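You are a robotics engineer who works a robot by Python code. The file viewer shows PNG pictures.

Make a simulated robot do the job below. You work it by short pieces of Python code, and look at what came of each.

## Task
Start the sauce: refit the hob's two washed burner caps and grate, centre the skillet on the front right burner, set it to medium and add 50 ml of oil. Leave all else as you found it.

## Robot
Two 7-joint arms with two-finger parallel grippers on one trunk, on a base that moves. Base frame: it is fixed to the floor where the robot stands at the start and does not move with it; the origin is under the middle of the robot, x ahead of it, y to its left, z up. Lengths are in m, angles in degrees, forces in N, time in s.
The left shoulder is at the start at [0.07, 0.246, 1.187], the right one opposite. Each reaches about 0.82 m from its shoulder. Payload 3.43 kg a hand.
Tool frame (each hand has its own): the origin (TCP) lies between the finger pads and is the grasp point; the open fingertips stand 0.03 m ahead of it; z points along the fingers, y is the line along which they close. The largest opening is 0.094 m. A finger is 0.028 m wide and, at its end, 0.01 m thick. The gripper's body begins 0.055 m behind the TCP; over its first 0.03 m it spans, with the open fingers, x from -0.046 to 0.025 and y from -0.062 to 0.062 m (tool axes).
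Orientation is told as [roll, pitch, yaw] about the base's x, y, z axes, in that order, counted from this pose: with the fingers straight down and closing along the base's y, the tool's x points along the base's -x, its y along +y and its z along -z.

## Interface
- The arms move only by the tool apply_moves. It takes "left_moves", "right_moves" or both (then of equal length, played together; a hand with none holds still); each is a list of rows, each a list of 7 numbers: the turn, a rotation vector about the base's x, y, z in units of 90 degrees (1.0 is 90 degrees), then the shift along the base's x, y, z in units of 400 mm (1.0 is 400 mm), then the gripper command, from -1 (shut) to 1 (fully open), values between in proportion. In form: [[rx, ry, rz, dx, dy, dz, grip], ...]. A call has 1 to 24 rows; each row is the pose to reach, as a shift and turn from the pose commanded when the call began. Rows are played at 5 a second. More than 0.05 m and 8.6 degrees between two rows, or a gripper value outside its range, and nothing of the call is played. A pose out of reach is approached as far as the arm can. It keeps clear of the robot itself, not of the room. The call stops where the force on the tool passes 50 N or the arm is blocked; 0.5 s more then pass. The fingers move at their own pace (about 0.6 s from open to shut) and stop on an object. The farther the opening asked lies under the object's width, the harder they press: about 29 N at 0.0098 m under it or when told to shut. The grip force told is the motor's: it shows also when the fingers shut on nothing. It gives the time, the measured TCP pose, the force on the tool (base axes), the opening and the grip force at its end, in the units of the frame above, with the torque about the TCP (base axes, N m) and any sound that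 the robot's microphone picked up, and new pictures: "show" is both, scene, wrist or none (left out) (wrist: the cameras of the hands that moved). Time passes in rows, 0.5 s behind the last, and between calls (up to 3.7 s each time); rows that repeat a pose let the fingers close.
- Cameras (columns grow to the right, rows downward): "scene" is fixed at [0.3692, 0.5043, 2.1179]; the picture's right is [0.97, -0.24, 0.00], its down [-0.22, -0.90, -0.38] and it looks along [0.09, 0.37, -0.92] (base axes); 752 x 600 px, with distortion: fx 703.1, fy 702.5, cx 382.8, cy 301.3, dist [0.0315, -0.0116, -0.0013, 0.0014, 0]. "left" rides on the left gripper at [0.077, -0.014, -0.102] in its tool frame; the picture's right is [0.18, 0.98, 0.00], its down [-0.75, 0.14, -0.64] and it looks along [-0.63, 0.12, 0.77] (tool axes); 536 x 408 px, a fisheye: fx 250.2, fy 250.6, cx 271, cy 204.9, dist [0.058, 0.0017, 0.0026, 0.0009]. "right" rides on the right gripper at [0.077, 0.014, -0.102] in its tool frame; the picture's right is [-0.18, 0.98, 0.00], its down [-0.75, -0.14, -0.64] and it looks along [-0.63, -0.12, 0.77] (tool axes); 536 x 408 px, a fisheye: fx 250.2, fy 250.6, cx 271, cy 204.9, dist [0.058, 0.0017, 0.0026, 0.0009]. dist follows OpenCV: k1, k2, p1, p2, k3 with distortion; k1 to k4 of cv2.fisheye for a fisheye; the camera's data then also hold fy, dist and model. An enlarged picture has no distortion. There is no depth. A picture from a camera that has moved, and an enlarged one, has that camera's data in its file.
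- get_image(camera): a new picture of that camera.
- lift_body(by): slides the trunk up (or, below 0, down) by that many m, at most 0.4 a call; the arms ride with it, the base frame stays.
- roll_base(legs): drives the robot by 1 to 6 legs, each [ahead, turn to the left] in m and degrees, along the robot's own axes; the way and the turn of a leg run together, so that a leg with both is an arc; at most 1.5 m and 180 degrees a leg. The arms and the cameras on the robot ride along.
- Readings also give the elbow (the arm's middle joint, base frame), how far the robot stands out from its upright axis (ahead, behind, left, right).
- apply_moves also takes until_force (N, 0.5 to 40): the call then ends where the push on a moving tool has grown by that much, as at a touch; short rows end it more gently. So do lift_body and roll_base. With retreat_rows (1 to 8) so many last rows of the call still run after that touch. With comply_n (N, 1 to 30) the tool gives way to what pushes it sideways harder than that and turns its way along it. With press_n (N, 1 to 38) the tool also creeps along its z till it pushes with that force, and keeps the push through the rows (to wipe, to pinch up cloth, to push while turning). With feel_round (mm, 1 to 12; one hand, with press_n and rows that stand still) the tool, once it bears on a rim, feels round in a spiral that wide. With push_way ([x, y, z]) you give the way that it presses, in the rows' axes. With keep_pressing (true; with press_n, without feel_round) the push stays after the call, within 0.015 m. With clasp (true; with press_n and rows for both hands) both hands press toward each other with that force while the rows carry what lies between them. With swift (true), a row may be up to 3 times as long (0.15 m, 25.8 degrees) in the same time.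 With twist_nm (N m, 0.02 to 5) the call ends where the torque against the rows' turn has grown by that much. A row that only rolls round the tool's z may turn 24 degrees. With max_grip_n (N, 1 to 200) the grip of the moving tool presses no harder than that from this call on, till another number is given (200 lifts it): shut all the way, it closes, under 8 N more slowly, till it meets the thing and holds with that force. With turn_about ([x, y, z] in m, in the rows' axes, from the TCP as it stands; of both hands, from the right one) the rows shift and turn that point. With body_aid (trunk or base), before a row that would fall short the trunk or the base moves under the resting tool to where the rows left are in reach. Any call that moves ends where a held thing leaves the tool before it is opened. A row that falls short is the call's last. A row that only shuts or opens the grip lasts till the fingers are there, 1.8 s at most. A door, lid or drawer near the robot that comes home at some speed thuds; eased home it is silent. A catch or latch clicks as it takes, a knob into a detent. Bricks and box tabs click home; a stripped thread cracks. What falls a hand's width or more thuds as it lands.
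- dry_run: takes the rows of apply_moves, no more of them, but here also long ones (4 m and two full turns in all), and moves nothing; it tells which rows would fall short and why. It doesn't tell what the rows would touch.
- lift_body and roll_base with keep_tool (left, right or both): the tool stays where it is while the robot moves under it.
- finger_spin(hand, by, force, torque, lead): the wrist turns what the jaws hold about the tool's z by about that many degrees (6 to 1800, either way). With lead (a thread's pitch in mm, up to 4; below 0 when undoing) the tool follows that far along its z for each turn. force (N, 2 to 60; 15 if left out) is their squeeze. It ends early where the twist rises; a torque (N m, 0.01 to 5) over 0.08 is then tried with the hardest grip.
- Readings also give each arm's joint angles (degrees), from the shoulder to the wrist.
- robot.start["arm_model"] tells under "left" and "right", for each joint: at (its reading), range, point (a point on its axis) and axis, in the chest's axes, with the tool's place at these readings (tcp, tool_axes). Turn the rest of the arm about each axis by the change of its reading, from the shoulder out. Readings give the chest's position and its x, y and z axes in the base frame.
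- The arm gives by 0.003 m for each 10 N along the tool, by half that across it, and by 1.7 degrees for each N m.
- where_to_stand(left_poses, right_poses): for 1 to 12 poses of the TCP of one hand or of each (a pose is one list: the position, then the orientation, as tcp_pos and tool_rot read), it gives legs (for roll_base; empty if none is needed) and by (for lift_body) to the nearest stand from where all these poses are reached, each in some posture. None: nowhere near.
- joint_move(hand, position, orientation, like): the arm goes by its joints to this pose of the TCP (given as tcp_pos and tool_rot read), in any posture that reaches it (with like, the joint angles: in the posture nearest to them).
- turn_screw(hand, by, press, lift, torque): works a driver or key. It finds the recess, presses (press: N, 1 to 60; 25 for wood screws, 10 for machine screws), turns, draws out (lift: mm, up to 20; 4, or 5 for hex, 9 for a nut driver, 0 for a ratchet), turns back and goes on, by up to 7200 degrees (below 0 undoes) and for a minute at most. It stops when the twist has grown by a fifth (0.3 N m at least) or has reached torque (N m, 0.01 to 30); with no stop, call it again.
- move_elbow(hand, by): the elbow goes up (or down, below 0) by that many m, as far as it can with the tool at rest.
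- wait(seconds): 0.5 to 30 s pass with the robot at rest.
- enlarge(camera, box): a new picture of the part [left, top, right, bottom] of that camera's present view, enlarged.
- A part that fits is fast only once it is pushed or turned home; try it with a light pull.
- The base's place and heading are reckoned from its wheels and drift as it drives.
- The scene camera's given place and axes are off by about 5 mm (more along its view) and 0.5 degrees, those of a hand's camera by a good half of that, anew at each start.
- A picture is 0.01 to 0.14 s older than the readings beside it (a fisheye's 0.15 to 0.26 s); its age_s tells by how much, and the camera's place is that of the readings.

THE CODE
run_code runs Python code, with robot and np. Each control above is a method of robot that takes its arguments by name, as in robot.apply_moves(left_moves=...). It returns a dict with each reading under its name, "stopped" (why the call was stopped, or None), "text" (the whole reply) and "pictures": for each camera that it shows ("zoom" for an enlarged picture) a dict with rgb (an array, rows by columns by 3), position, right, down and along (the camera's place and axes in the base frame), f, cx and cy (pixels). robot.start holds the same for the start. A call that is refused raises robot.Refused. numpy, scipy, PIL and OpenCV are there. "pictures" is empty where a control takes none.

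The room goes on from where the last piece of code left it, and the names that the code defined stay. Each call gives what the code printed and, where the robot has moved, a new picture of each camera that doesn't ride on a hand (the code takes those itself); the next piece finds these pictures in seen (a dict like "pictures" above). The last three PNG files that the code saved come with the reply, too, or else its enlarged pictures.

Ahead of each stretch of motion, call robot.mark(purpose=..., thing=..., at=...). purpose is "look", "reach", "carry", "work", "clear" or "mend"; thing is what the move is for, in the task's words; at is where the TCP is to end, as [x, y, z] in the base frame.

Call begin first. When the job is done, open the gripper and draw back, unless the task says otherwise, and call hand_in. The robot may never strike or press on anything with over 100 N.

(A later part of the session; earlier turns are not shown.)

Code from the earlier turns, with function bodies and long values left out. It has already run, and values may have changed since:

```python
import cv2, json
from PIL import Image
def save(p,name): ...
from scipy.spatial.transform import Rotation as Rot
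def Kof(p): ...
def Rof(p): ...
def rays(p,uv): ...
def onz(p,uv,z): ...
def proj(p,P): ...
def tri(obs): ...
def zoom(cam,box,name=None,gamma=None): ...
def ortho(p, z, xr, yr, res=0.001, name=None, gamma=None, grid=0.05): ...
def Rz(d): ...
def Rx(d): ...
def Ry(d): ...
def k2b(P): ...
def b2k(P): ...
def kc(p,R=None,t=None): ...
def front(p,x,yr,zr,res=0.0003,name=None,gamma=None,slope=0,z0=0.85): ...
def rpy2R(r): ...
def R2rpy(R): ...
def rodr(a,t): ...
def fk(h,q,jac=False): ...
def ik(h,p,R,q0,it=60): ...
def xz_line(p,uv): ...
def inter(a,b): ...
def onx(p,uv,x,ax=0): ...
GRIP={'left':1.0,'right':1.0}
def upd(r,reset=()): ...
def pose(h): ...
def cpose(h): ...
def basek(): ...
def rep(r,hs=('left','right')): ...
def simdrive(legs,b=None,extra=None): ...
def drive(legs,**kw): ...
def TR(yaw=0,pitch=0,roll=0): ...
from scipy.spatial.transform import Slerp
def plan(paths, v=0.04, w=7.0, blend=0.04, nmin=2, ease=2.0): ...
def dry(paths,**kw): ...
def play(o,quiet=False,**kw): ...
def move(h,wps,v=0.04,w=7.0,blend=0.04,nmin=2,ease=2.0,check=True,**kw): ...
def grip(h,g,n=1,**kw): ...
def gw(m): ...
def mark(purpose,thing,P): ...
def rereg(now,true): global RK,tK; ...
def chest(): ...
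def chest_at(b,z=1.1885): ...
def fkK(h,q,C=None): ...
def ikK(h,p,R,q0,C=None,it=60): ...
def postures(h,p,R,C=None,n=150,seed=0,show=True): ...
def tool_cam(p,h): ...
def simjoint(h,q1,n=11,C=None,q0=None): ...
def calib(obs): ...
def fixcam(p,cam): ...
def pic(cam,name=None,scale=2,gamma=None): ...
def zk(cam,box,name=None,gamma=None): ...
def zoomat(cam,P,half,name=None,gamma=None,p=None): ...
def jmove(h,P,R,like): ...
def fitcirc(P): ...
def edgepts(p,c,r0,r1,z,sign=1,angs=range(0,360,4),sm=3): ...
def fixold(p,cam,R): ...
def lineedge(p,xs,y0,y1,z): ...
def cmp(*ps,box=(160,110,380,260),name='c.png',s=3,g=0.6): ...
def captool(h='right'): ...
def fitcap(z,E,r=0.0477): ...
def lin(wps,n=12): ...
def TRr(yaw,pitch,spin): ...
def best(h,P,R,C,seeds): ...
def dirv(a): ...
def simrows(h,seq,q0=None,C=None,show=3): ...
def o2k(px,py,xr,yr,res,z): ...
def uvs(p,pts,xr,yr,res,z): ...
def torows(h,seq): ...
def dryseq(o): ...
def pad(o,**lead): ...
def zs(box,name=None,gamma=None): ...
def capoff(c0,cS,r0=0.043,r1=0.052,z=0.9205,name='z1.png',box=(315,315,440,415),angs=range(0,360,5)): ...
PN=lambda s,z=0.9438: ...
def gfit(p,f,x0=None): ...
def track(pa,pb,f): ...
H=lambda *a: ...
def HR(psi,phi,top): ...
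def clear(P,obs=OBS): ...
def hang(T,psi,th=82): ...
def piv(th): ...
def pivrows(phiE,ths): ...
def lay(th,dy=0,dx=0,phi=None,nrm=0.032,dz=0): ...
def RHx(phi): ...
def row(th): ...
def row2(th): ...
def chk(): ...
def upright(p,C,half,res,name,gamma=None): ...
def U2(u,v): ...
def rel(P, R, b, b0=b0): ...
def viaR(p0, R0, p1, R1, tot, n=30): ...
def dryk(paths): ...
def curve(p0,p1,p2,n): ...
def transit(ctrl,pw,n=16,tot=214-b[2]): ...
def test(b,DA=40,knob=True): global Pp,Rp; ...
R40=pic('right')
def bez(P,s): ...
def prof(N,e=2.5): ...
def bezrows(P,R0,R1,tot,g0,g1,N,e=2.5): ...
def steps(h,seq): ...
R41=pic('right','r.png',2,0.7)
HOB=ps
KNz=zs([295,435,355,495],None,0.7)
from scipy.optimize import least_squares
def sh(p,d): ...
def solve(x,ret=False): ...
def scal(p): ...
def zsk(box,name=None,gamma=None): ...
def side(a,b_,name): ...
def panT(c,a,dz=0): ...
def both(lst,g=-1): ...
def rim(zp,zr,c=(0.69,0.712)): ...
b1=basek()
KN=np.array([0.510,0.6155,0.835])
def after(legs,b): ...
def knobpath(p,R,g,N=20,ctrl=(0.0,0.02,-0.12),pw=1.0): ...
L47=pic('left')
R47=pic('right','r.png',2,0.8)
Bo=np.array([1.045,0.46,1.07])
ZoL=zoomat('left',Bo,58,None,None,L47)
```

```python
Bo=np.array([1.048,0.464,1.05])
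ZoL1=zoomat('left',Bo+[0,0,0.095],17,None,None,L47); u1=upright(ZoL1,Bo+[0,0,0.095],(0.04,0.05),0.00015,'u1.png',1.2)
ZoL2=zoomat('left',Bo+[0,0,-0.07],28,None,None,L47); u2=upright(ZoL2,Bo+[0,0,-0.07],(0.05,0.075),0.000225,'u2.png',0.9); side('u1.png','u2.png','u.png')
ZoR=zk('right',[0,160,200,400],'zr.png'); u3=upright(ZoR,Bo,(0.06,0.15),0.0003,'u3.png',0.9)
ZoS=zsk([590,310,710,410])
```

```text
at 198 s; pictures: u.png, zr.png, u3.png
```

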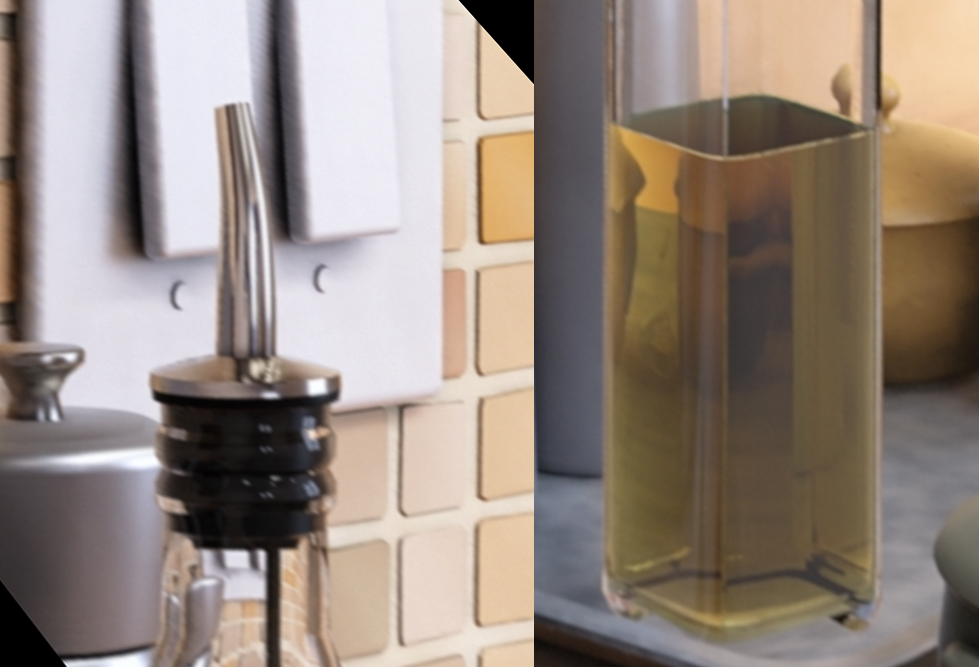

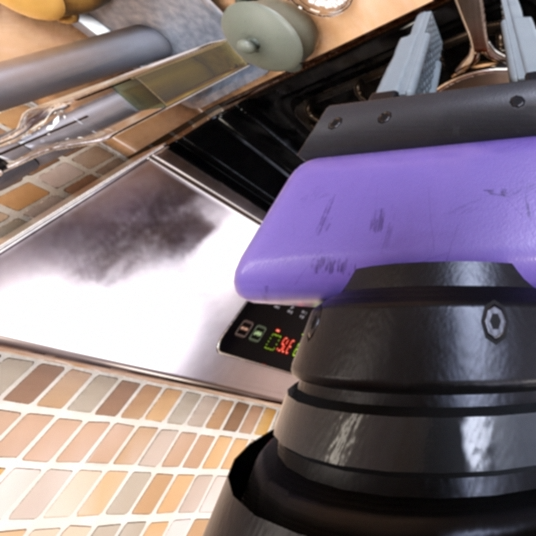

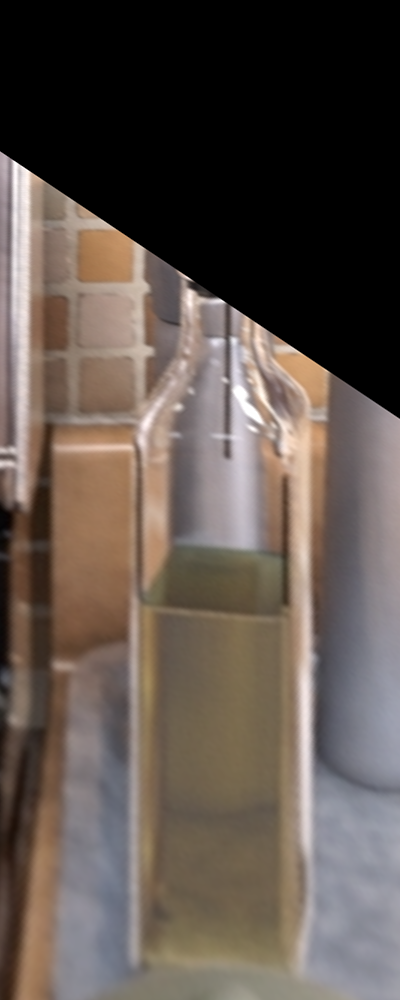

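```python
BG=np.array([1.048,0.464,1.035]); BY=-12.0; TIPL=np.array([0.004,0,1.179-1.035])
RG=HR(BY,68,True); PG=BG-RG[:,2]*0.004
def bott(P,yaw,tilt):   # bottle grasp point P, bottle yaw, tilt about its local x (negative: top to the left)
    Rb=Rz(yaw)@Rx(tilt); R=Rb@Rz(-BY)@RG; return np.array(P)-R[:,2]*0.004,R
def pourp(tip,yaw,tilt):
    Rb=Rz(yaw)@Rx(tilt); return bott(np.array(tip)-Rb@TIPL,yaw,tilt)
def oilseq(b,yaw,sg):
    p,R=rel(*cpose('right'),b1,b)
    s=[x[:2] for x in bezrows([p,(0.80,0.42,1.2),PG-RG[:,2]*0.10],R,RG,0,0,0,5,e=0.1)]+[(PG,RG),(PG+[0,0,0.1],RG)]
    s+=[pourp((0.76,0.68,1.26),(yaw+BY)/2,sg*35),pourp((0.69,0.712,1.16),yaw,sg*70),pourp((0.69,0.712,1.08),yaw,sg*95),pourp((0.69,0.712,1.04),yaw,sg*115),pourp((0.69,0.712,1.04),yaw,sg*135)]
    return s
def kseq(b):
    p,R=rel(*cpose('left'),b1,b); Rk=HR(0,90,False)
    return [x[:2] for x in bezrows([p,(0.45,0.72,1.0),KN+[-0.06,0,0]],R,Rk,0,0,0,7,e=0.1)]+[(KN+[-0.012,0,0],Rx(-a)@Rk) for a in (0,60,120,160,185)]
for b in [(0.15,0.40,35),(0.17,0.42,30),(0.19,0.45,20),(0.2,0.42,10),(0.18,0.5,30)]:
    print('B',b,'Rsh',(Rz(b[2])@[.07,-.246,0])[:2]+b[:2],'Lsh',(Rz(b[2])@[.07,.246,0])[:2]+b[:2])
    r=robot.dry_run(left_moves=torows('left',[(*rel(P,Q,b,b1),0) for P,Q in kseq(b)])); print('   knob',r['text'][:150])
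    for yaw,sg in [(15,-1),(45,-1),(0,1),(30,1)]:
        r=robot.dry_run(right_moves=torows('right',[(*rel(P,Q,b,b1),0) for P,Q in oilseq(b,yaw,sg)])); print('   oil',yaw,sg,r['text'][:150])
b=b1
for yaw,sg in [(45,-1),(0,1),(-20,1)]:
    r=robot.dry_run(right_moves=torows('right',[(*rel(P,Q,b,b1),0) for P,Q in oilseq(b,yaw,sg)])); print('here oil',yaw,sg,r['text'][:150])
```

```text
B (0.15, 0.4, 35) Rsh [0.3484 0.2386] Lsh [0.0662 0.6417]
   knob every row is in reach
   oil 15 -1 every row is in reach
   oil 45 -1 every row is in reach
   oil 0 1 every row is in reach
   oil 30 1 every row is in reach
B (0.17, 0.42, 30) Rsh [0.3536 0.242 ] Lsh [0.1076 0.668 ]
   knob left hand would fall short: row 3, 4, 5, 6, 7, 8, 9, 10, 11 (row 3: joint 4 at its end (1 is at the shoulder); short by 0.021 m and 5.0 degrees; anoth
   oil 15 -1 every row is in reach
   oil 45 -1 every row is in reach
   oil 0 1 right hand would fall short: row 9, 10, 11, 12 (row 9: the arm would meet the other arm; short by 0.046 m and 15.0 degrees; another posture of the arm
   oil 30 1 every row is in reach
B (0.19, 0.45, 20) Rsh [0.3399 0.2428] Lsh [0.1716 0.7051]
   knob left hand would fall short: row 3, 4, 5, 6, 7, 8, 9, 10, 11, 12 (row 3: joint 4 at its end (1 is at the shoulder); short by 0.052 m and 12.0 degrees; 
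   oil 15 -1 every row is in reach
   oil 45 -1 every row is in reach
   oil 0 1 right hand would fall short: row 8, 9, 10, 11, 12 (row 8: the arm would meet the other arm; short by 0.043 m and 4.0 degrees; the last pose is in reac
   oil 30 1 every row is in reach
B (0.2, 0.42, 10) Rsh [0.3117 0.1899] Lsh [0.2262 0.6744]
   knob left hand would fall short: row 2, 3, 4, 5, 6, 7, 8, 9, 10, 11, 12 (row 2: joint 4 at its end (1 is at the shoulder); short by 0.008 m and 2.0 degrees
   oil 15 -1 right hand would fall short: row 6, 7, 8, 9, 10, 11, 12 (row 6: the arm is stretched; short by 0.032 m and 0.0 degrees; another posture of the arm rea
   oil 45 -1 right hand would fall short: row 6, 7 (row 6: the arm is stretched; short by 0.032 m and 0.0 degrees; another posture of the arm reaches the last pose
   oil 0 1 right hand would fall short: row 6, 7, 8, 9, 10, 11, 12 (row 6: the arm is stretched; short by 0.032 m and 0.0 degrees; no clear posture reaches the l
   oil 30 1 right hand would fall short: row 6, 7, 8, 9, 10, 11, 12 (row 6: the arm is stretched; short by 0.032 m and 0.0 degrees; another posture of the arm rea
B (0.18, 0.5, 30) Rsh [0.3636 0.322 ] Lsh [0.1176 0.748 ]
   knob left hand would fall short: row 3, 4, 5, 6, 7, 8, 9, 10 (row 3: joint 4 at its end (1 is at the shoulder); short by 0.039 m and 8.0 degrees; another p
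   oil 15 -1 every row is in reach
   oil 45 -1 every row is in reach
   oil 0 1 every row is in reach
   oil 30 1 every row is in reach
here oil 45 -1 right hand would fall short: row 10, 11, 12 (row 10: joint 3, 5, 7 at its end (1 is at the shoulder); short by 0.021 m and 36.0 degrees; another postu
here oil 0 1 every row is in reach
here oil -20 1 every row is in reach
at 198 s; pictures: scene
```

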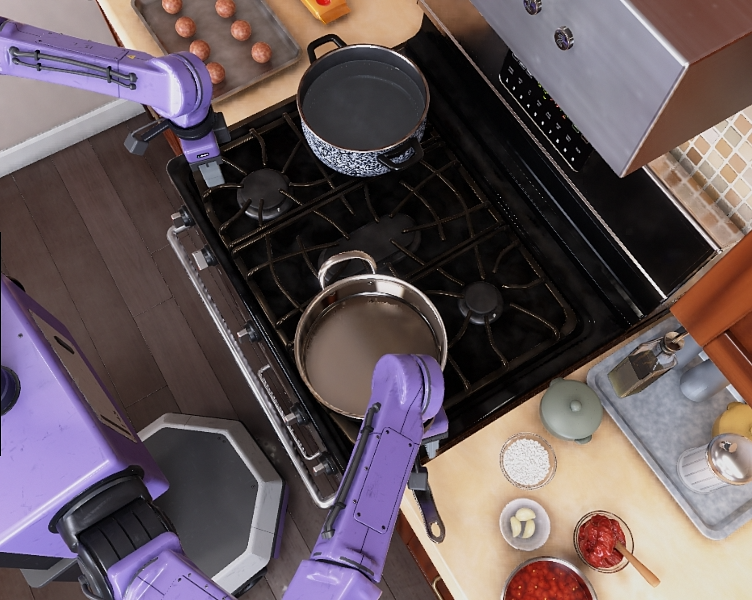

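```python
for b in [(0.15,0.42,40),(0.17,0.44,37),(0.13,0.40,44),(0.13,0.40,36),(0.17,0.40,45)]:
    r=robot.dry_run(left_moves=torows('left',[(*rel(P,Q,b,b1),0) for P,Q in kseq(b)])); print(b,'knob',r['text'][:120])
    for yaw,sg in [(30,-1)]:
        r=robot.dry_run(right_moves=torows('right',[(*rel(P,Q,b,b1),0) for P,Q in oilseq(b,yaw,sg)])); print('   oil',yaw,sg,r['text'][:120])
legs=[(-0.03,84),(-0.35,0),(-0.03,-52)]
tr=simdrive(legs)
```

```text
(0.15, 0.42, 40) knob every row is in reach
   oil 30 -1 every row is in reach
(0.17, 0.44, 37) knob left hand would fall short: row 3, 4, 5, 6, 7, 8, 9, 10, 11, 12 (row 3: joint 4 at its end (1 is at the shoulder); short
   oil 30 -1 every row is in reach
(0.13, 0.4, 44) knob every row is in reach
   oil 30 -1 every row is in reach
(0.13, 0.4, 36) knob every row is in reach
   oil 30 -1 every row is in reach
(0.17, 0.4, 45) knob every row is in reach
   oil 30 -1 every row is in reach
leg end [ 0.1504  0.7991 91.9494]
leg end [ 0.1623  0.4493 91.9494]
leg end [ 0.1505  0.4229 39.9494]
left min [-0.0626  0.872 ] max [0.5961 1.3124] end [0.3795 0.872 ]
left_el min [-0.2813  0.6498] max [0.3153 1.2941] end [0.0426 0.8864]
right min [0.491  0.4297] max [0.72   1.2461] end [0.7123 0.4297]
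right_el min [0.4019 0.1615] max [0.6653 0.9784] end [0.5822 0.1615]
rsh min [0.2745 0.2792] max [0.417  0.8775] end [0.3621 0.2792]
lsh min [-0.0978  0.5109] max [0.1993 1.0753] end [0.0462 0.6564]
c min [0.1504 0.4229] max [0.1677 0.82  ] end [0.1505 0.4229]
at 198 s; pictures: scene
```

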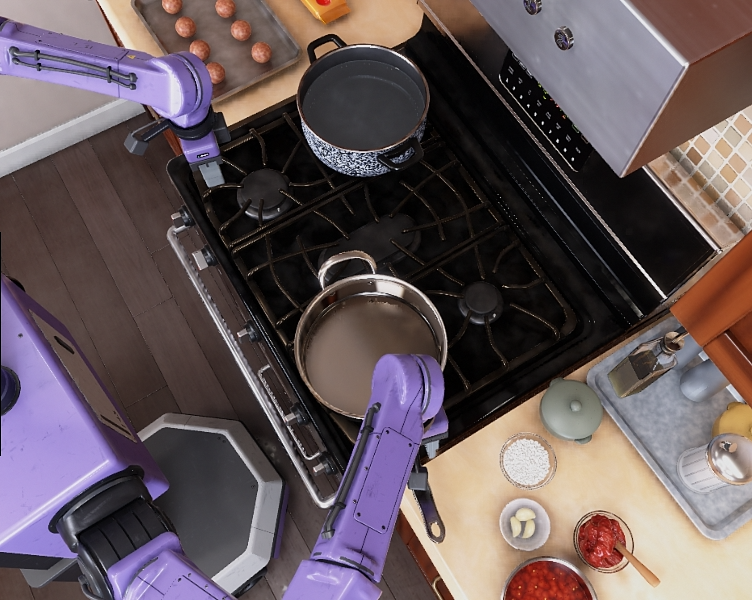

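```python
mark('reach','front right burner knob',KN+[-0.012,0,0])
r=drive([(-0.035,83),(-0.345,0)])
if not r['stopped']:
    b=basek(); a=41.5-b[2]
    d=min(np.linspace(-0.09,0.0,19),key=lambda d:np.linalg.norm(after([(d,a)],b)[:2]-[0.145,0.415])); print(d,a)
    r=drive([(d,a*1.02)])
R48=pic('right','r.png',2,0.8); L48=pic('left','l.png',2,0.7)
```

```text
t 204.8 stopped: None | base K [ 0.131   0.4507 86.2494] chest z 1.1883
  * stops so far 1
  left K [-0.0465  0.9263  1.1383] rpy [-0.1 -0.2 66.9] F [-0.35  0.7  -0.2 ] M [0.007 0.029 0.01 ] gap 0.0302 gf 0.1
     q [144.5, 43.9, 48.2, 107.4, -24.9, -97.9, 56.9] elbow [-0.288   0.6927  1.3594]
  right K [0.5055 0.8652 1.1043] rpy [  0.2  12.  155.8] F [ 0.43  0.11 -0.5 ] M [-0.016 -0.027 -0.04 ] gap 0.0461 gf 0.1
     q [159.1, 54.0, 24.8, 112.2, -32.3, -105.9, -1.6] elbow [0.6128 0.5792 1.3472]
-0.024999999999999994 -44.74936577976979
t 207.7 stopped: None | base K [ 0.1192  0.4306 42.4494] chest z 1.1882
  * stops so far 1
  left K [0.3245 0.8919 1.1388] rpy [-0.1 -0.2 22.7] F [0.81 0.84 0.6 ] M [-0.01   0.002 -0.02 ] gap 0.0302 gf 0.1
     q [144.6, 43.9, 48.2, 107.4, -24.9, -97.9, 56.9] elbow [-0.0112  0.891   1.3588]
  right K [0.6781 0.4625 1.106 ] rpy [  0.1  11.9 111.4] F [ 0.74 -0.37 -0.9 ] M [-0.008  0.012  0.02 ] gap 0.0461 gf 0.0
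     q [159.1, 53.9, 24.8, 112.2, -32.2, -105.8, -1.6] elbow [0.5594 0.1878 1.347 ]
at 208 s; pictures: scene, r.png, l.png
```

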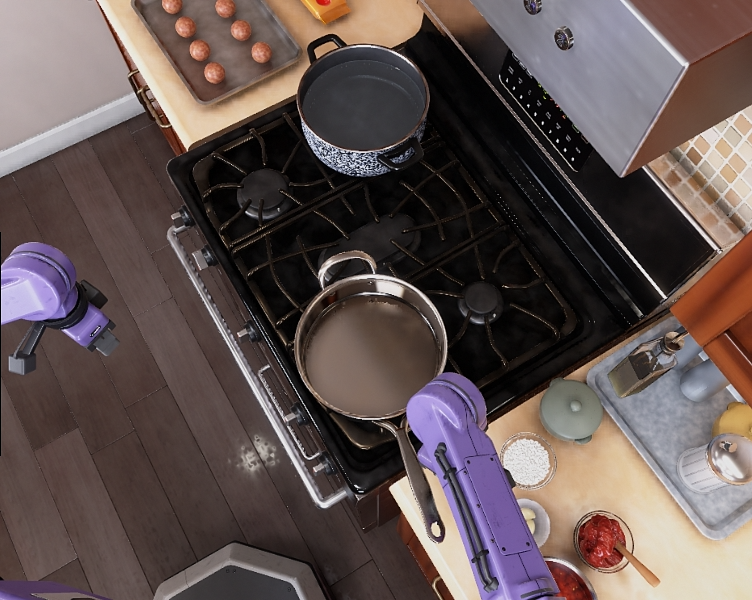

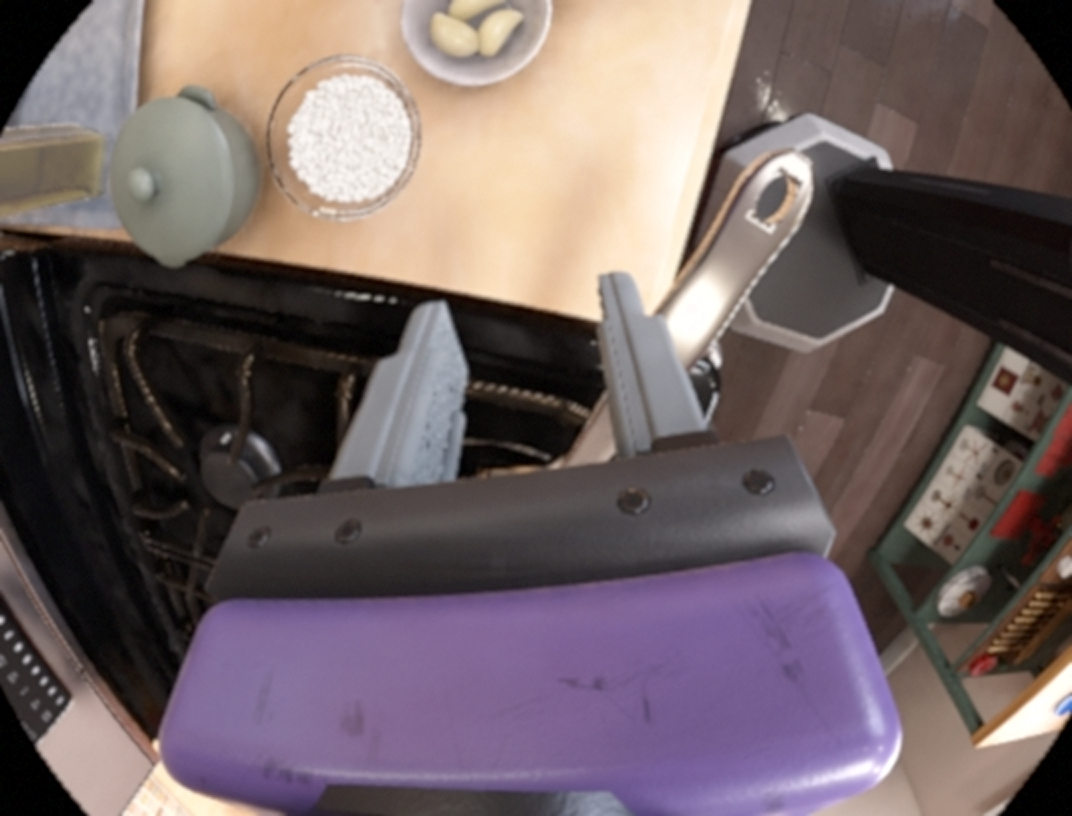

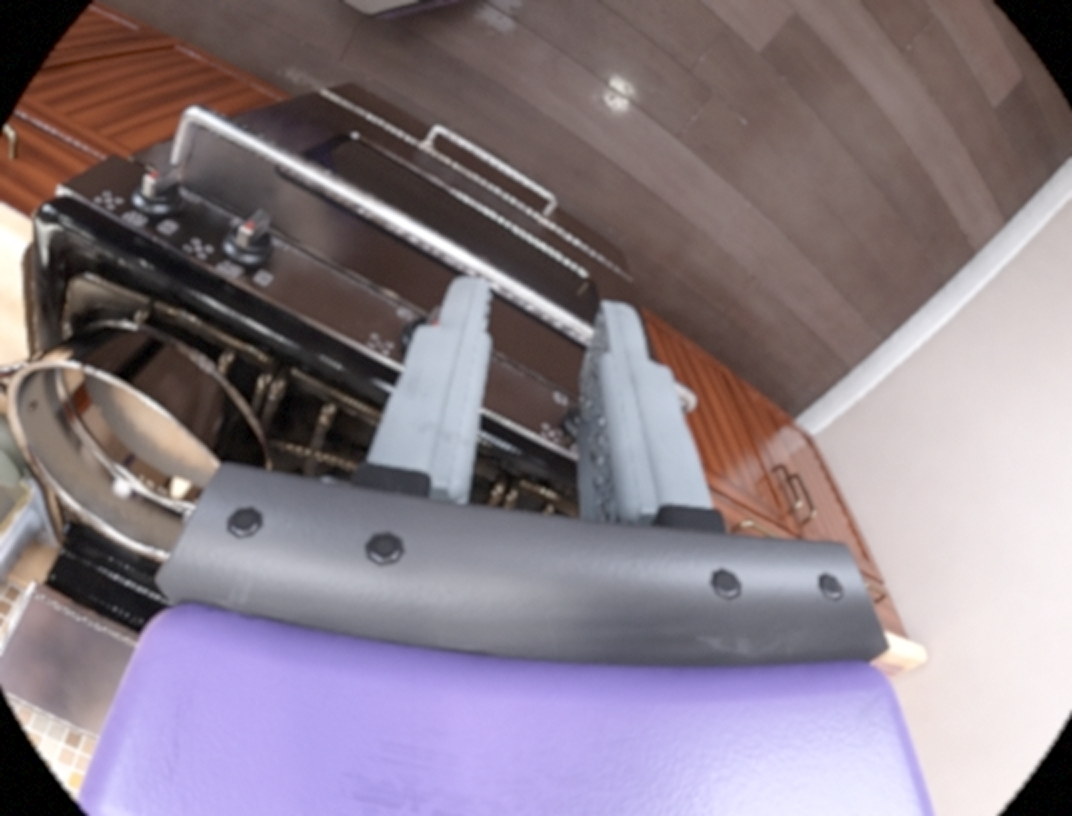

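```python
R48=pic('right'); L48=pic('left')
Zk1=zk('left',[40,70,150,160],'zk.png',0.7)
HOBk=scal(HOB)
Sn=zsk([380,370,620,570],'sn.png',0.8)
```

```text
at 208 s; pictures: zk.png, sn.png
```

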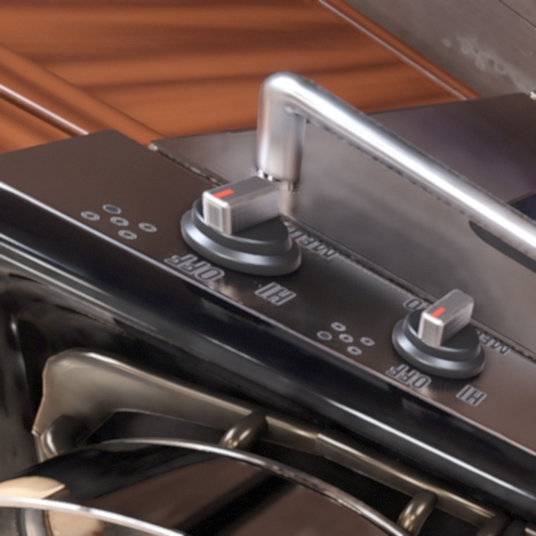

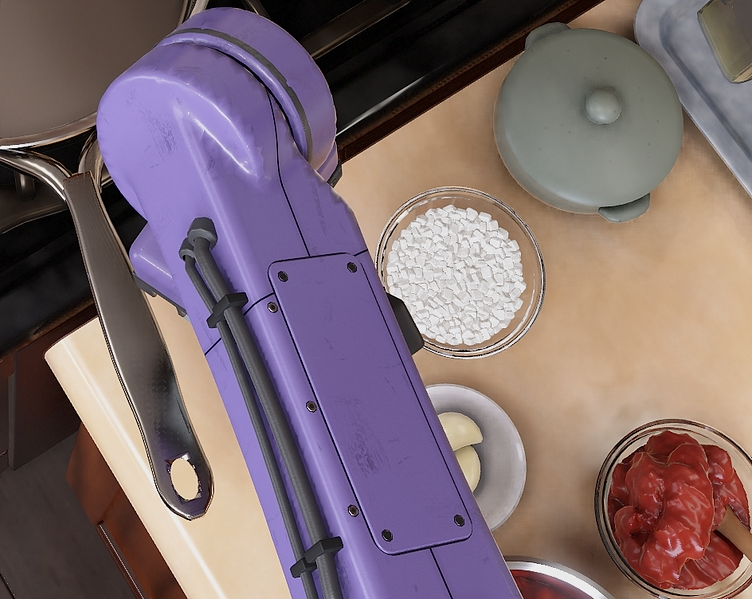

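```python
def refit(OB,apply=True):
    RY={k:[(t,np.array(p['position']),rays(p,np.array(uv,float))[0]) for t,p,uv in v] for k,v in OB.items()}; c=np.array([0.6,0.6,0])
    def f(x,ret=False):
        Rn=Rz(x[0]); res=[]; out={}
        for k,v in RY.items():
            A=np.zeros((3,3));bb=np.zeros(3);L=[]
            for t,o_,d in v:
                if t=='n': o_=Rn@(o_-c)+c+[x[1],x[2],0]; d=Rn@d
                M=np.eye(3)-np.outer(d,d);A+=M;bb+=M@o_;L.append((M,o_))
            X=np.linalg.solve(A,bb); e=[M@(X-o_) for M,o_ in L]; res+=list(np.ravel(e)/0.001); out[k]=(X,[round(float(np.linalg.norm(i)),4) for i in e])
        return out if ret else np.array(res)
    s=least_squares(f,np.zeros(3),loss='soft_l1',x_scale=[1,.01,.01]); print(s.x)
    for k,v in f(s.x,True).items(): print(k,v)
    if apply:
        now=np.array([[0.5,0.6,0],[0.9,1.2,0.]]); rereg(now,(now-c)@Rz(s.x[0]).T+c+[s.x[1],s.x[2],0])
refit({'kFR':[('o',HOBk,H(308,1018)),('o',R41,H(334,283)),('n',Zk1,(221,195))],
'kRR':[('o',HOBk,H(207,842)),('o',R41,H(445,245)),('n',Zk1,(436,315))],
'gk':[('o',Sn,(602,107)),('o',R47,H(127,384)),('n',R48,H(143,184))],
'hole':[('o',Sn,(184,478)),('o',R47,H(461,8)),('n',R48,H(773,198))],
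'salt':[('o',Sn,(459,271)),('o',R47,H(233,251)),('n',R48,H(344,137))],
'prong':[('o',HOBk,H(916,483)),('o',R40,H(757,419)),('n',R48,H(236,452))]})
print(basek())
L48=pic('left'); Zk1=zk('left',[40,70,150,160])
_=front(Zk1,0.545,(0.54,0.79),(0.76,0.90),0.00025,'f.png',0.7)
_=ortho(scal(KNz),0.835,(0.47,0.58),(0.56,0.67),0.00015,'o.png',0.7,grid=0.01)
```

```text
[1.8859 0.0118 0.0151]
kFR (array([0.5111, 0.6155, 0.8515]), [0.0009, 0.0009, 0.0002])
kRR (array([0.5095, 0.7199, 0.852 ]), [0.0005, 0.0003, 0.0007])
gk (array([0.9223, 0.4616, 0.986 ]), [0.0024, 0.0011, 0.0013])
hole (array([0.6213, 0.4144, 1.0412]), [0.0028, 0.0036, 0.0009])
salt (array([0.8161, 0.4304, 0.9457]), [0.0014, 0.0011, 0.0006])
prong (array([0.9024, 0.672 , 0.9341]), [0.0021, 0.0011, 0.0016])
rot -1.8858720390476327 res [[-0.0, 0.0], [-0.0, 0.0]]
[ 0.1368  0.43   44.3352]
at 208 s; pictures: f.png, o.png
```

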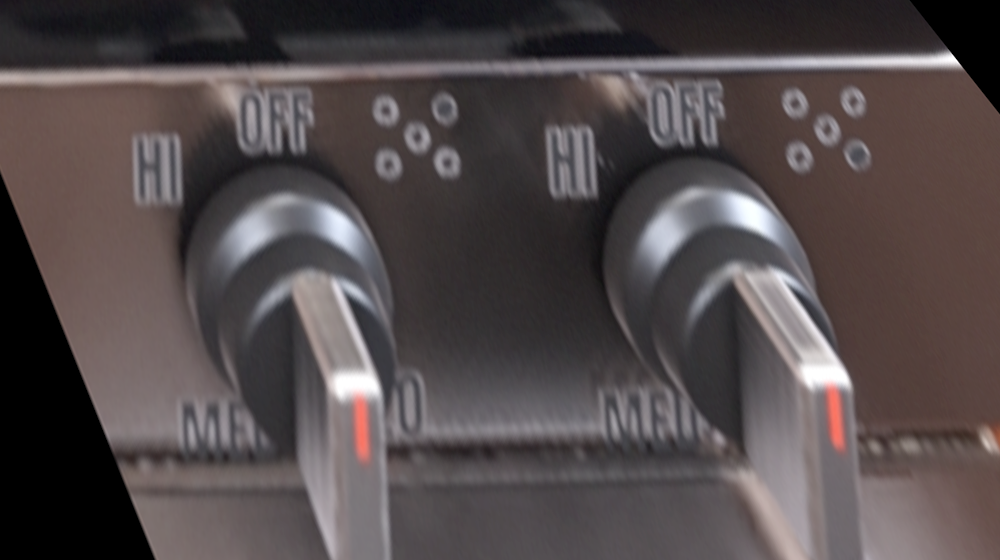

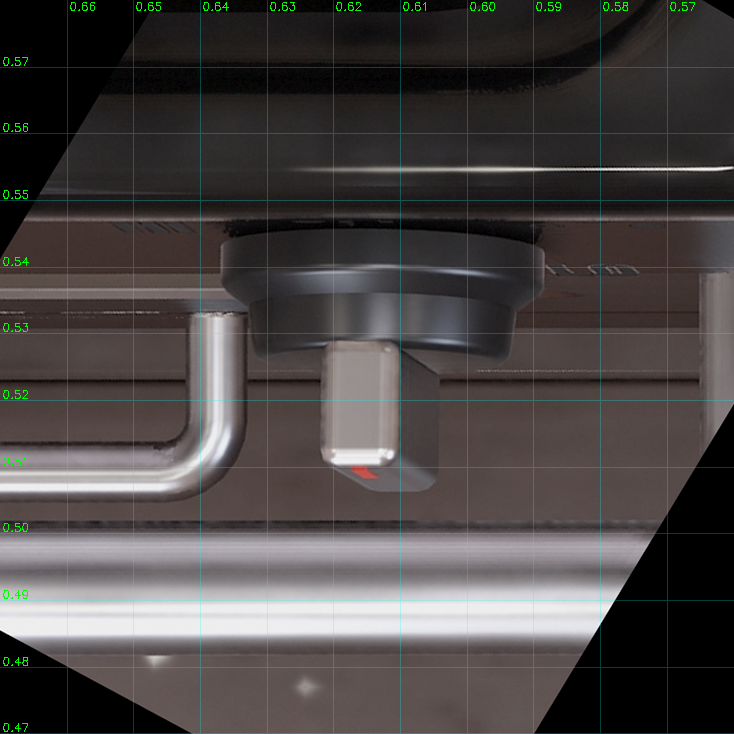

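```python
KN=np.array([0.5083,0.613,0.836]); Rk=HR(0,84,False); AX=Rk[:,2]; print(Rk)
p,R=cpose('left')
s=bezrows([p,(0.43,0.74,1.0),KN-AX*0.11,KN-AX*0.062],R,Rk,0,GRIP['left'],gw(0.036),18)
print(steps('left',s))
if dryseq({'left':s+[(KN-AX*0.015,Rk@Rz(-a),0) for a in (0,60,120,160,185)]}):
    mark('reach','front right burner knob',KN-AX*0.015)
    r=play({'left':s})
    L49=pic('left','l.png',2,0.7)
```

```text
[[-0.1045  0.      0.9945]
 [ 0.      1.      0.    ]
 [-0.9945  0.     -0.1045]]
(np.float64(0.027916785732860997), np.float64(5.5563219127544485))
dry 23 rows: left hand would fall short: row 14, 15, 16, 17, 18, 19, 20, 21, 22, 23 (row 14: joint 5, 7 at its end (1 is at the shoulder); short by 0.009 m and 2.0 degrees; another posture of the arm reaches the last pose; with body_aid the robot looks for a place from which the rows are in reach)
at 208 s; pictures: scene
```

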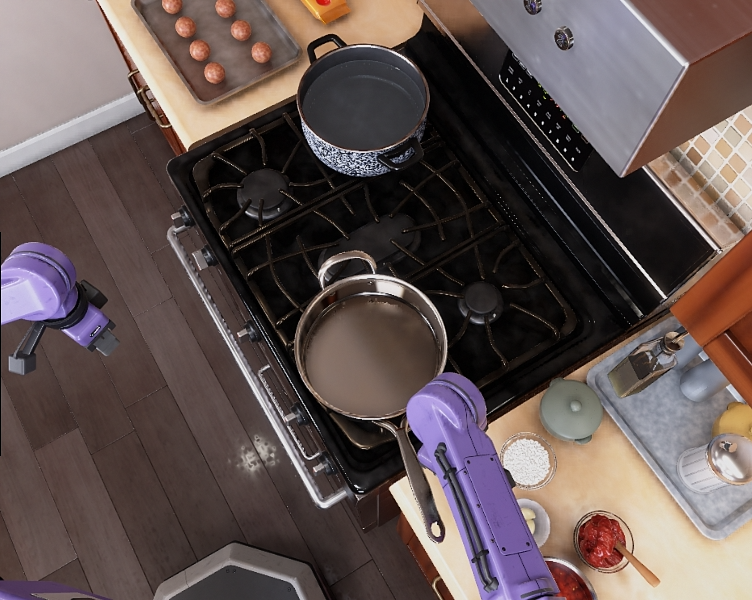

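```python
_=simrows('left',s,show=2)
def lpath(ctrl,pw,N=18):
    s=bezrows([p,ctrl,KN-AX*0.10,KN-AX*0.062],R,Rk,0,GRIP['left'],gw(0.036),N)
    sl=Slerp([0,1],Rot.from_matrix([R,Rk])); u=np.clip(prof(N),0,1)**pw
    return [(x[0],sl(k).as_matrix(),x[2]) for x,k in zip(s,u)]
for ctrl in [(0.43,0.74,1.0),(0.46,0.62,1.02),(0.40,0.85,0.9),(0.46,0.70,0.9),(0.35,0.8,0.95)]:
    for pw in (0.8,1,1.3):
        s_=lpath(ctrl,pw)+[(KN-AX*0.015,Rk@Rz(-a),0) for a in (0,60,120,160,185)]
        r=robot.dry_run(left_moves=torows('left',s_)); o_=simrows('left',s_,show=0)
        print(ctrl,pw,'minq6 %.0f'%min(abs(x[0][5]) for x in o_[:18]),o_[18][0].round(0),r['text'][:130])
```

```text
0 [0.329 0.894 1.135] q [144.  44.  49. 109. -26. -96.  57.] elbow [-0.009  0.889  1.358] wrist [0.325 0.893 1.326] e 0.000
2 [0.347 0.864 1.108] q [142.  47.  51. 117. -39. -82.  58.] elbow [-0.014  0.896  1.347] wrist [0.315 0.858 1.295] e 0.000
4 [0.367 0.825 1.072] q [139.  48.  51. 128. -59. -65.  64.] elbow [-0.012  0.903  1.336] wrist [0.3   0.814 1.25 ] e 0.000
6 [0.382 0.787 1.035] q [135.  45.  49. 136. -88. -51.  79.] elbow [0.007 0.908 1.331] wrist [0.284 0.773 1.197] e 0.000
8 [0.395 0.749 0.996] q [ 135.   29.   40.  138. -129.  -40.  115.] elbow [0.074 0.885 1.356] wrist [0.281 0.738 1.136] e 0.013
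10 [0.404 0.711 0.956] q [ 120.   21.   40.  138. -156.  -59.  144.] elbow [0.136 0.892 1.307] wrist [0.266 0.699 1.065] e 0.014
12 [0.412 0.674 0.916] q [  -7.   28.  139.  136. -156.  -56.   30.] elbow [-0.074  0.734  0.923] wrist [0.247 0.696 1.013] e 0.066
14 [0.421 0.638 0.874] q [ -20.   19.  139.  121. -156.  -20.   -9.] elbow [-0.09   0.659  0.918] wrist [0.245 0.657 0.909] e 0.044
16 [0.441 0.614 0.844] q [ -25.   10.  139.  112. -156.   -5.  -31.] elbow [-0.079  0.604  0.918] wrist [0.253 0.613 0.867] e 0.000
17 [0.447 0.613 0.842] q [ -24.   10.  138.  110. -156.   -3.  -31.] elbow [-0.074  0.61   0.915] wrist [0.258 0.613 0.862] e 0.000
(0.43, 0.74, 1.0) 0.8 minq6 3 [ -17.    3.  137.  102. -156.   -4.  -31.] every row is in reach
(0.43, 0.74, 1.0) 1 minq6 3 [ -17.    3.  137.  102. -156.   -4.  -31.] left hand would fall short: row 14, 15, 16, 17, 18, 19, 20, 21, 22, 23 (row 14: joint 5, 7 at its end (1 is at the shoulder); shor
(0.43, 0.74, 1.0) 1.3 minq6 48 [  89.  -15.   38.  106. -156. -102.  164.] left hand would fall short: row 15, 16, 17, 18, 19, 20, 21, 22, 23 (row 15: joint 5, 7 at its end (1 is at the shoulder); short by
(0.46, 0.62, 1.02) 0.8 minq6 27 [  89.  -15.   38.  106. -156. -102.  164.] left hand would fall short: row 15, 16, 17, 18, 19, 20, 21, 22, 23 (row 15: joint 5, 7 at its end (1 is at the shoulder); short by
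(0.46, 0.62, 1.02) 1 minq6 34 [  89.  -15.   38.  106. -156. -102.  164.] left hand would fall short: row 16, 17, 18, 19, 20, 21, 22, 23 (row 16: joint 5, 7 at its end (1 is at the shoulder); short by 0.0
(0.46, 0.62, 1.02) 1.3 minq6 46 [  89.  -15.   38.  106. -156. -102.  164.] left hand would fall short: row 16, 17, 18, 19, 20, 21, 22, 23 (row 16: joint 5, 7 at its end (1 is at the shoulder); short by 0.0
(0.4, 0.85, 0.9) 0.8 minq6 3 [ -17.    3.  137.  102. -156.   -4.  -31.] every row is in reach
(0.4, 0.85, 0.9) 1 minq6 3 [ -17.    3.  137.  102. -156.   -4.  -31.] every row is in reach
(0.4, 0.85, 0.9) 1.3 minq6 3 [ -17.    3.  137.  102. -156.   -4.  -31.] every row is in reach
(0.46, 0.7, 0.9) 0.8 minq6 3 [ -17.    3.  137.  102. -156.   -4.  -31.] every row is in reach
(0.46, 0.7, 0.9) 1 minq6 3 [ -17.    3.  137.  102. -156.   -4.  -31.] every row is in reach
(0.46, 0.7, 0.9) 1.3 minq6 48 [  89.  -15.   38.  106. -156. -102.  164.] left hand would fall short: row 15, 16, 17, 18, 19, 20, 21, 22, 23 (row 15: joint 5, 7 at its end (1 is at the shoulder); short by
(0.35, 0.8, 0.95) 0.8 minq6 3 [ -17.    3.  137.  102. -156.   -4.  -31.] left hand would fall short: row 8, 9, 10, 11 (row 8: joint 4 at its end (1 is at the shoulder); short by 0.008 m and 2.0 degrees; 
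(0.35, 0.8, 0.95) 1 minq6 3 [ -17.    3.  137.  102. -156.   -4.  -31.] left hand would fall short: row 14 (row 14: joint 3, 5 at its end (1 is at the shoulder); short by 0.021 m and 4.0 degrees; anothe
(0.35, 0.8, 0.95) 1.3 minq6 3 [ -17.    3.  137.  102. -156.   -4.  -31.] left hand would fall short: row 14, 15, 16, 17, 18, 19, 20, 21, 22, 23 (row 14: joint 5, 7 at its end (1 is at the shoulder); shor
at 208 s; pictures: scene
```

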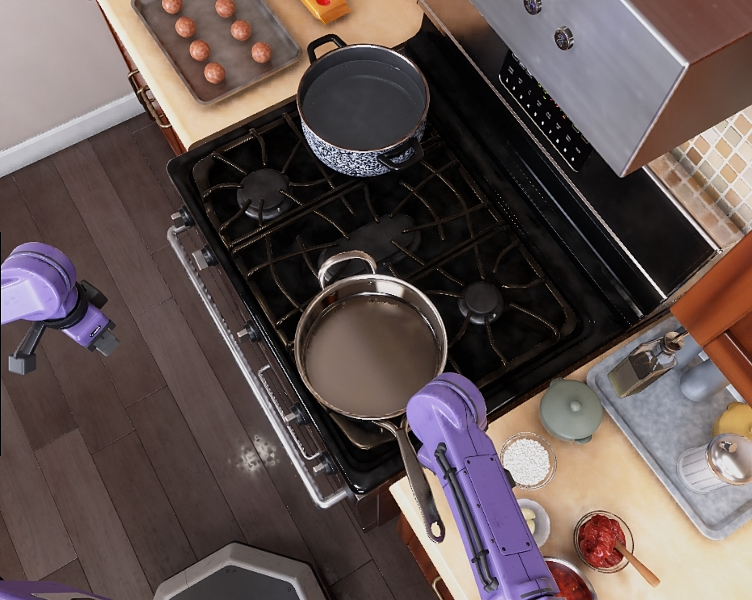

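```python
s=lpath((0.41,0.83,0.9),0.95); print(steps('left',s))
if dryseq({'left':s+[(KN-AX*0.015,Rk@Rz(-a),0) for a in (0,60,120,160,185)]}):
    mark('reach','front right burner knob',KN-AX*0.015)
    r=play({'left':s})
    L49=pic('left','l.png',2,0.7)
    dryseq({'left':[(KN-AX*0.015,Rk@Rz(-a),0) for a in (0,30,60,90,120,140,160,185)]})
```

```text
(np.float64(0.028740711715790065), np.float64(5.984940806945579))
dry 23 rows: every row is in reach
t 214.4 stopped: None | base K [ 0.1367  0.4299 44.3352] chest z 1.1881
  * left joints allow a turn about the tool's z of [150.0, -260.0]
  * stops so far 1
  left K [0.4477 0.6125 0.8421] rpy [  0.9 -83.8  -0.7] F [-0.92 -0.03 -0.4 ] M [-0.022  0.045  0.   ] gap 0.0362 gf 0.0
     q [-23.7, 9.8, 138.0, 110.1, -160.5, -3.0, -27.1] elbow [-0.0708  0.6109  0.9133]
dry 8 rows: every row is in reach
at 214 s; pictures: scene, l.png
```

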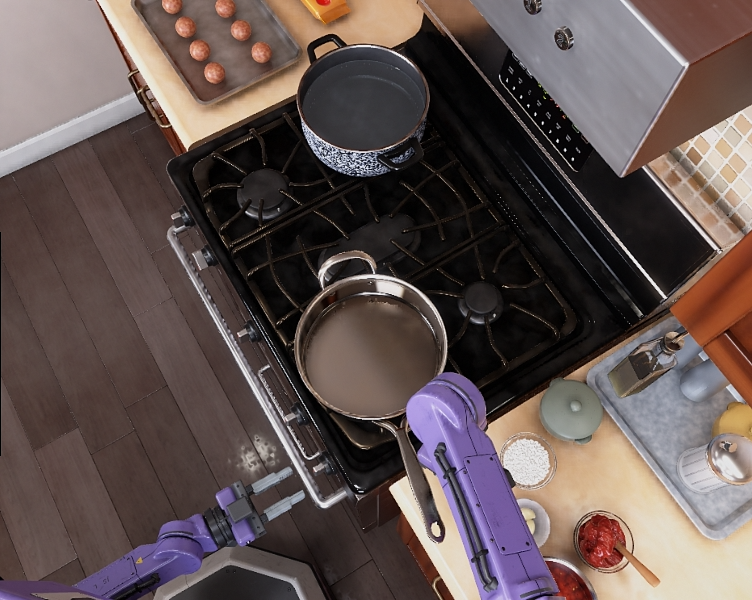

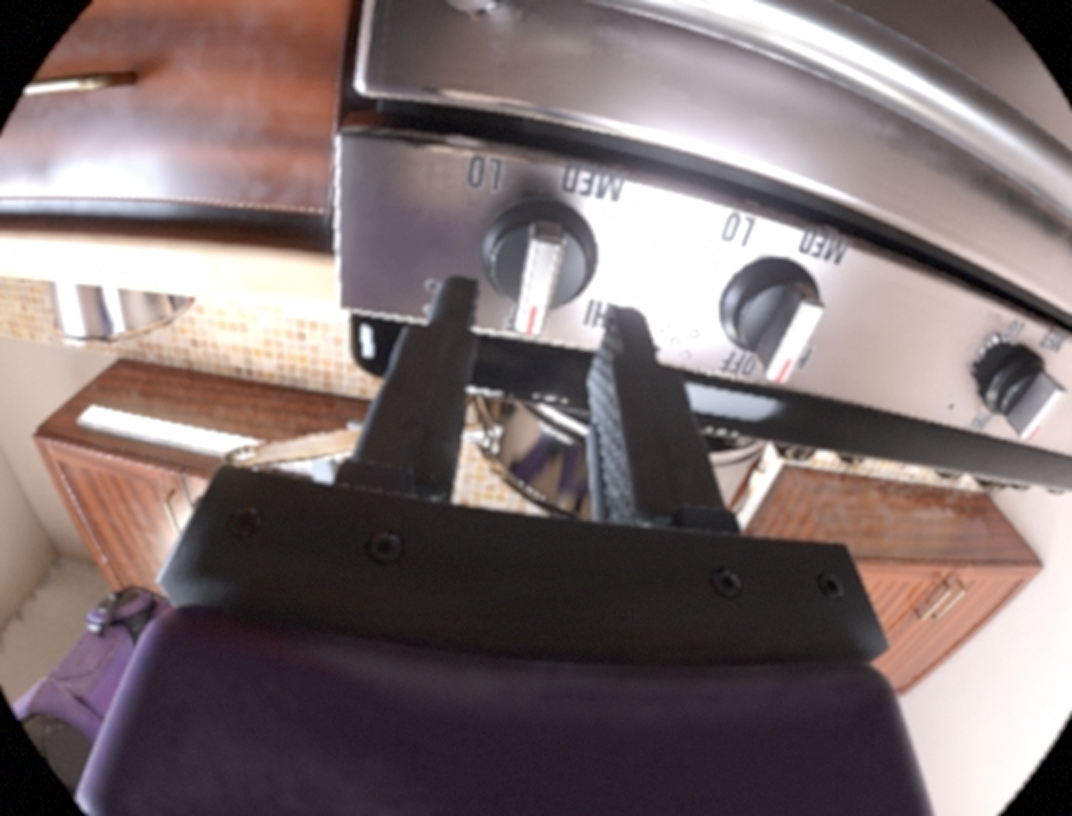

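```python
L49=pic('left'); Zk2=zk('left',[205,60,335,190],'zk2.png',0.9); Zk3=zk('left',[335,85,450,200])
def planeview(p,O,ex,ey,hx,hy,res,name=None,gamma=None):
    us=np.arange(-hx,hx,res); vs=np.arange(hy,-hy,-res); U,V=np.meshgrid(us,vs)
    P=np.array(O)+U.ravel()[:,None]*ex+V.ravel()[:,None]*ey
    uv=proj(p,P).reshape(U.shape+(2,)).astype(np.float32)
    im=cv2.remap(np.asarray(p['rgb']).astype(np.uint8),uv[...,0],uv[...,1],cv2.INTER_CUBIC)
    if gamma: im=(255*(im/255.)**gamma).astype(np.uint8)
    h,w=im.shape[:2]; ov=im.copy(); cv2.line(ov,(w//2,0),(w//2,h),(0,255,0),1); cv2.line(ov,(0,h//2),(w,h//2),(0,255,0),1); im=cv2.addWeighted(im,.6,ov,.4,0)
    if name: Image.fromarray(im).save(name)
    return im
ex=np.array([0,-1.,0]); ey=-Rk[:,0]
A=[planeview(z_,KN+AX*0.036+[0,dy,0],ex,ey,0.055,0.055,0.00022,None,g) for z_,dy,g in ((Zk2,0,1),(Zk1,0,0.7),(Zk3,0.1045,1.5))]
B=[planeview(z_,KN+[0,dy,0],ex,ey,0.055,0.055,0.00022,None,g) for z_,dy,g in ((Zk2,0,1),(Zk1,0,0.7),(Zk3,0.1045,1.5))]
Image.fromarray(np.vstack([np.hstack(A),np.hstack(B)])).save('f.png')
Sk=zsk([240,430,350,530]); _=ortho(Sk,0.84,(0.40,0.58),(0.55,0.68),0.00025,'o.png',0.7,grid=0.01)
```

```text
at 214 s; pictures: zk2.png, f.png, o.png
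```

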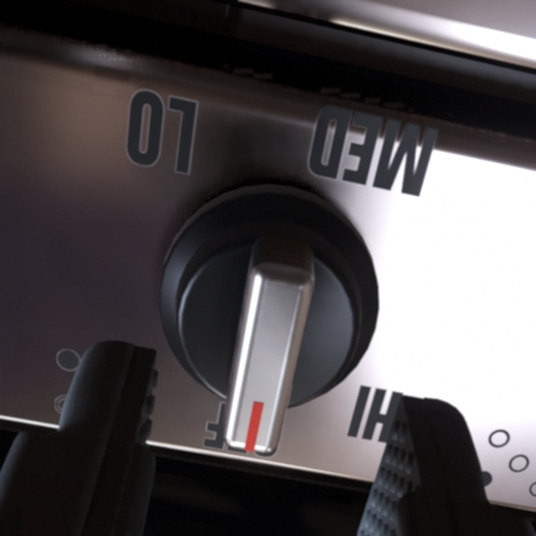

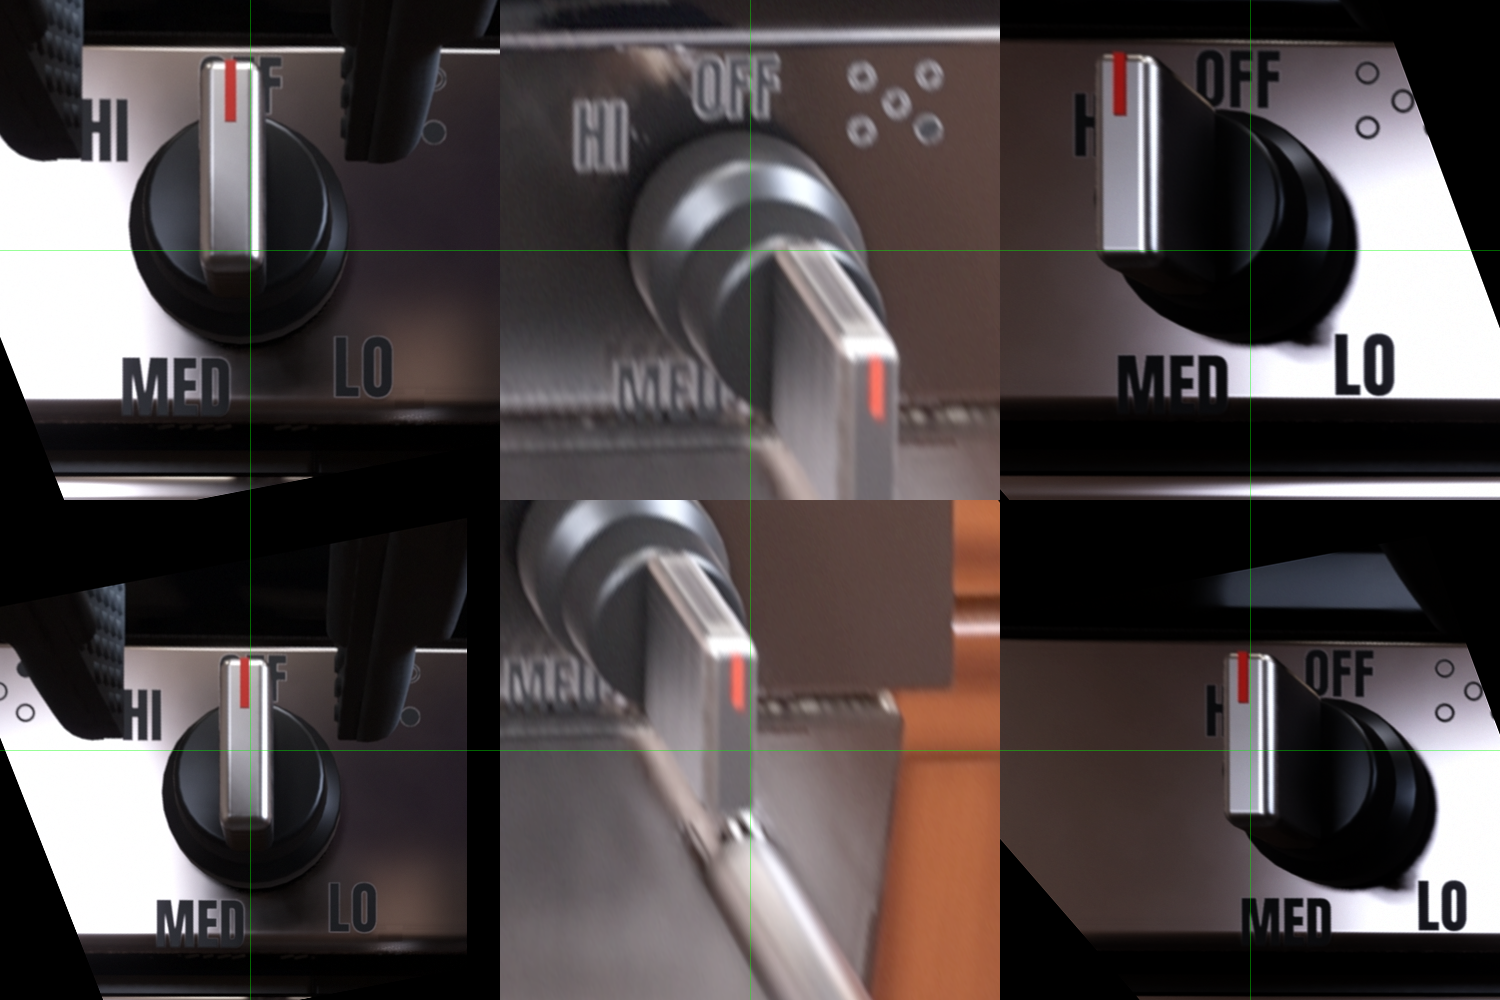

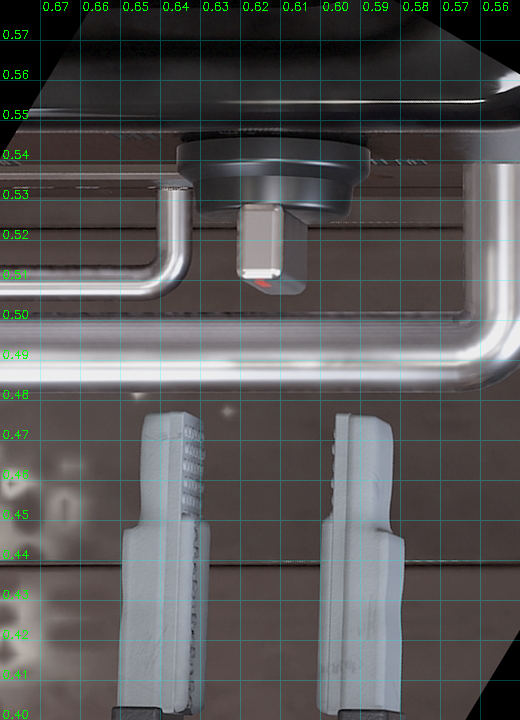

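```python
KN=np.array([0.5085,0.6135,0.8388]); PK=KN-AX*0.0145
p,R=cpose('left')
seq=[(p+(PK-p)*u+np.array([0,0,0.002])*(1-u)*min(1,u*4),Rk,gw(0.036-0.012*u)) for u in prof(6,2)]+[(PK,Rk,-1)]*1
r=play({'left':seq[:-1]},quiet=True)
r=play({'left':seq[-1:]*2})
L50=pic('left','l.png',2,0.7)
Sk=zsk([240,430,350,530]); _=ortho(Sk,0.84,(0.44,0.58),(0.55,0.68),0.0002,'o.png',0.7,grid=0.01)
```

```text
t 216.8 stopped: None | base K [ 0.1367  0.4299 44.3352] chest z 1.1887
  * left_mean force [0.0, -0.99, 0.99]
  * right_mean force [0.63, -0.11, -0.01]
  * left joints allow a turn about the tool's z of [150.0, -80.0]
  * stops so far 1
  left K [0.4955 0.6136 0.8408] rpy [  0.1 -83.9   0.5] F [ 0.56 -1.84  0.8 ] M [-0.009  0.216  0.35 ] gap 0.0121 gf 29.1
     q [-18.1, 2.0, 138.3, 102.1, -152.8, -4.7, -35.5] elbow [-0.0282  0.6008  0.9084]
at 217 s; pictures: scene, l.png, o.png
```

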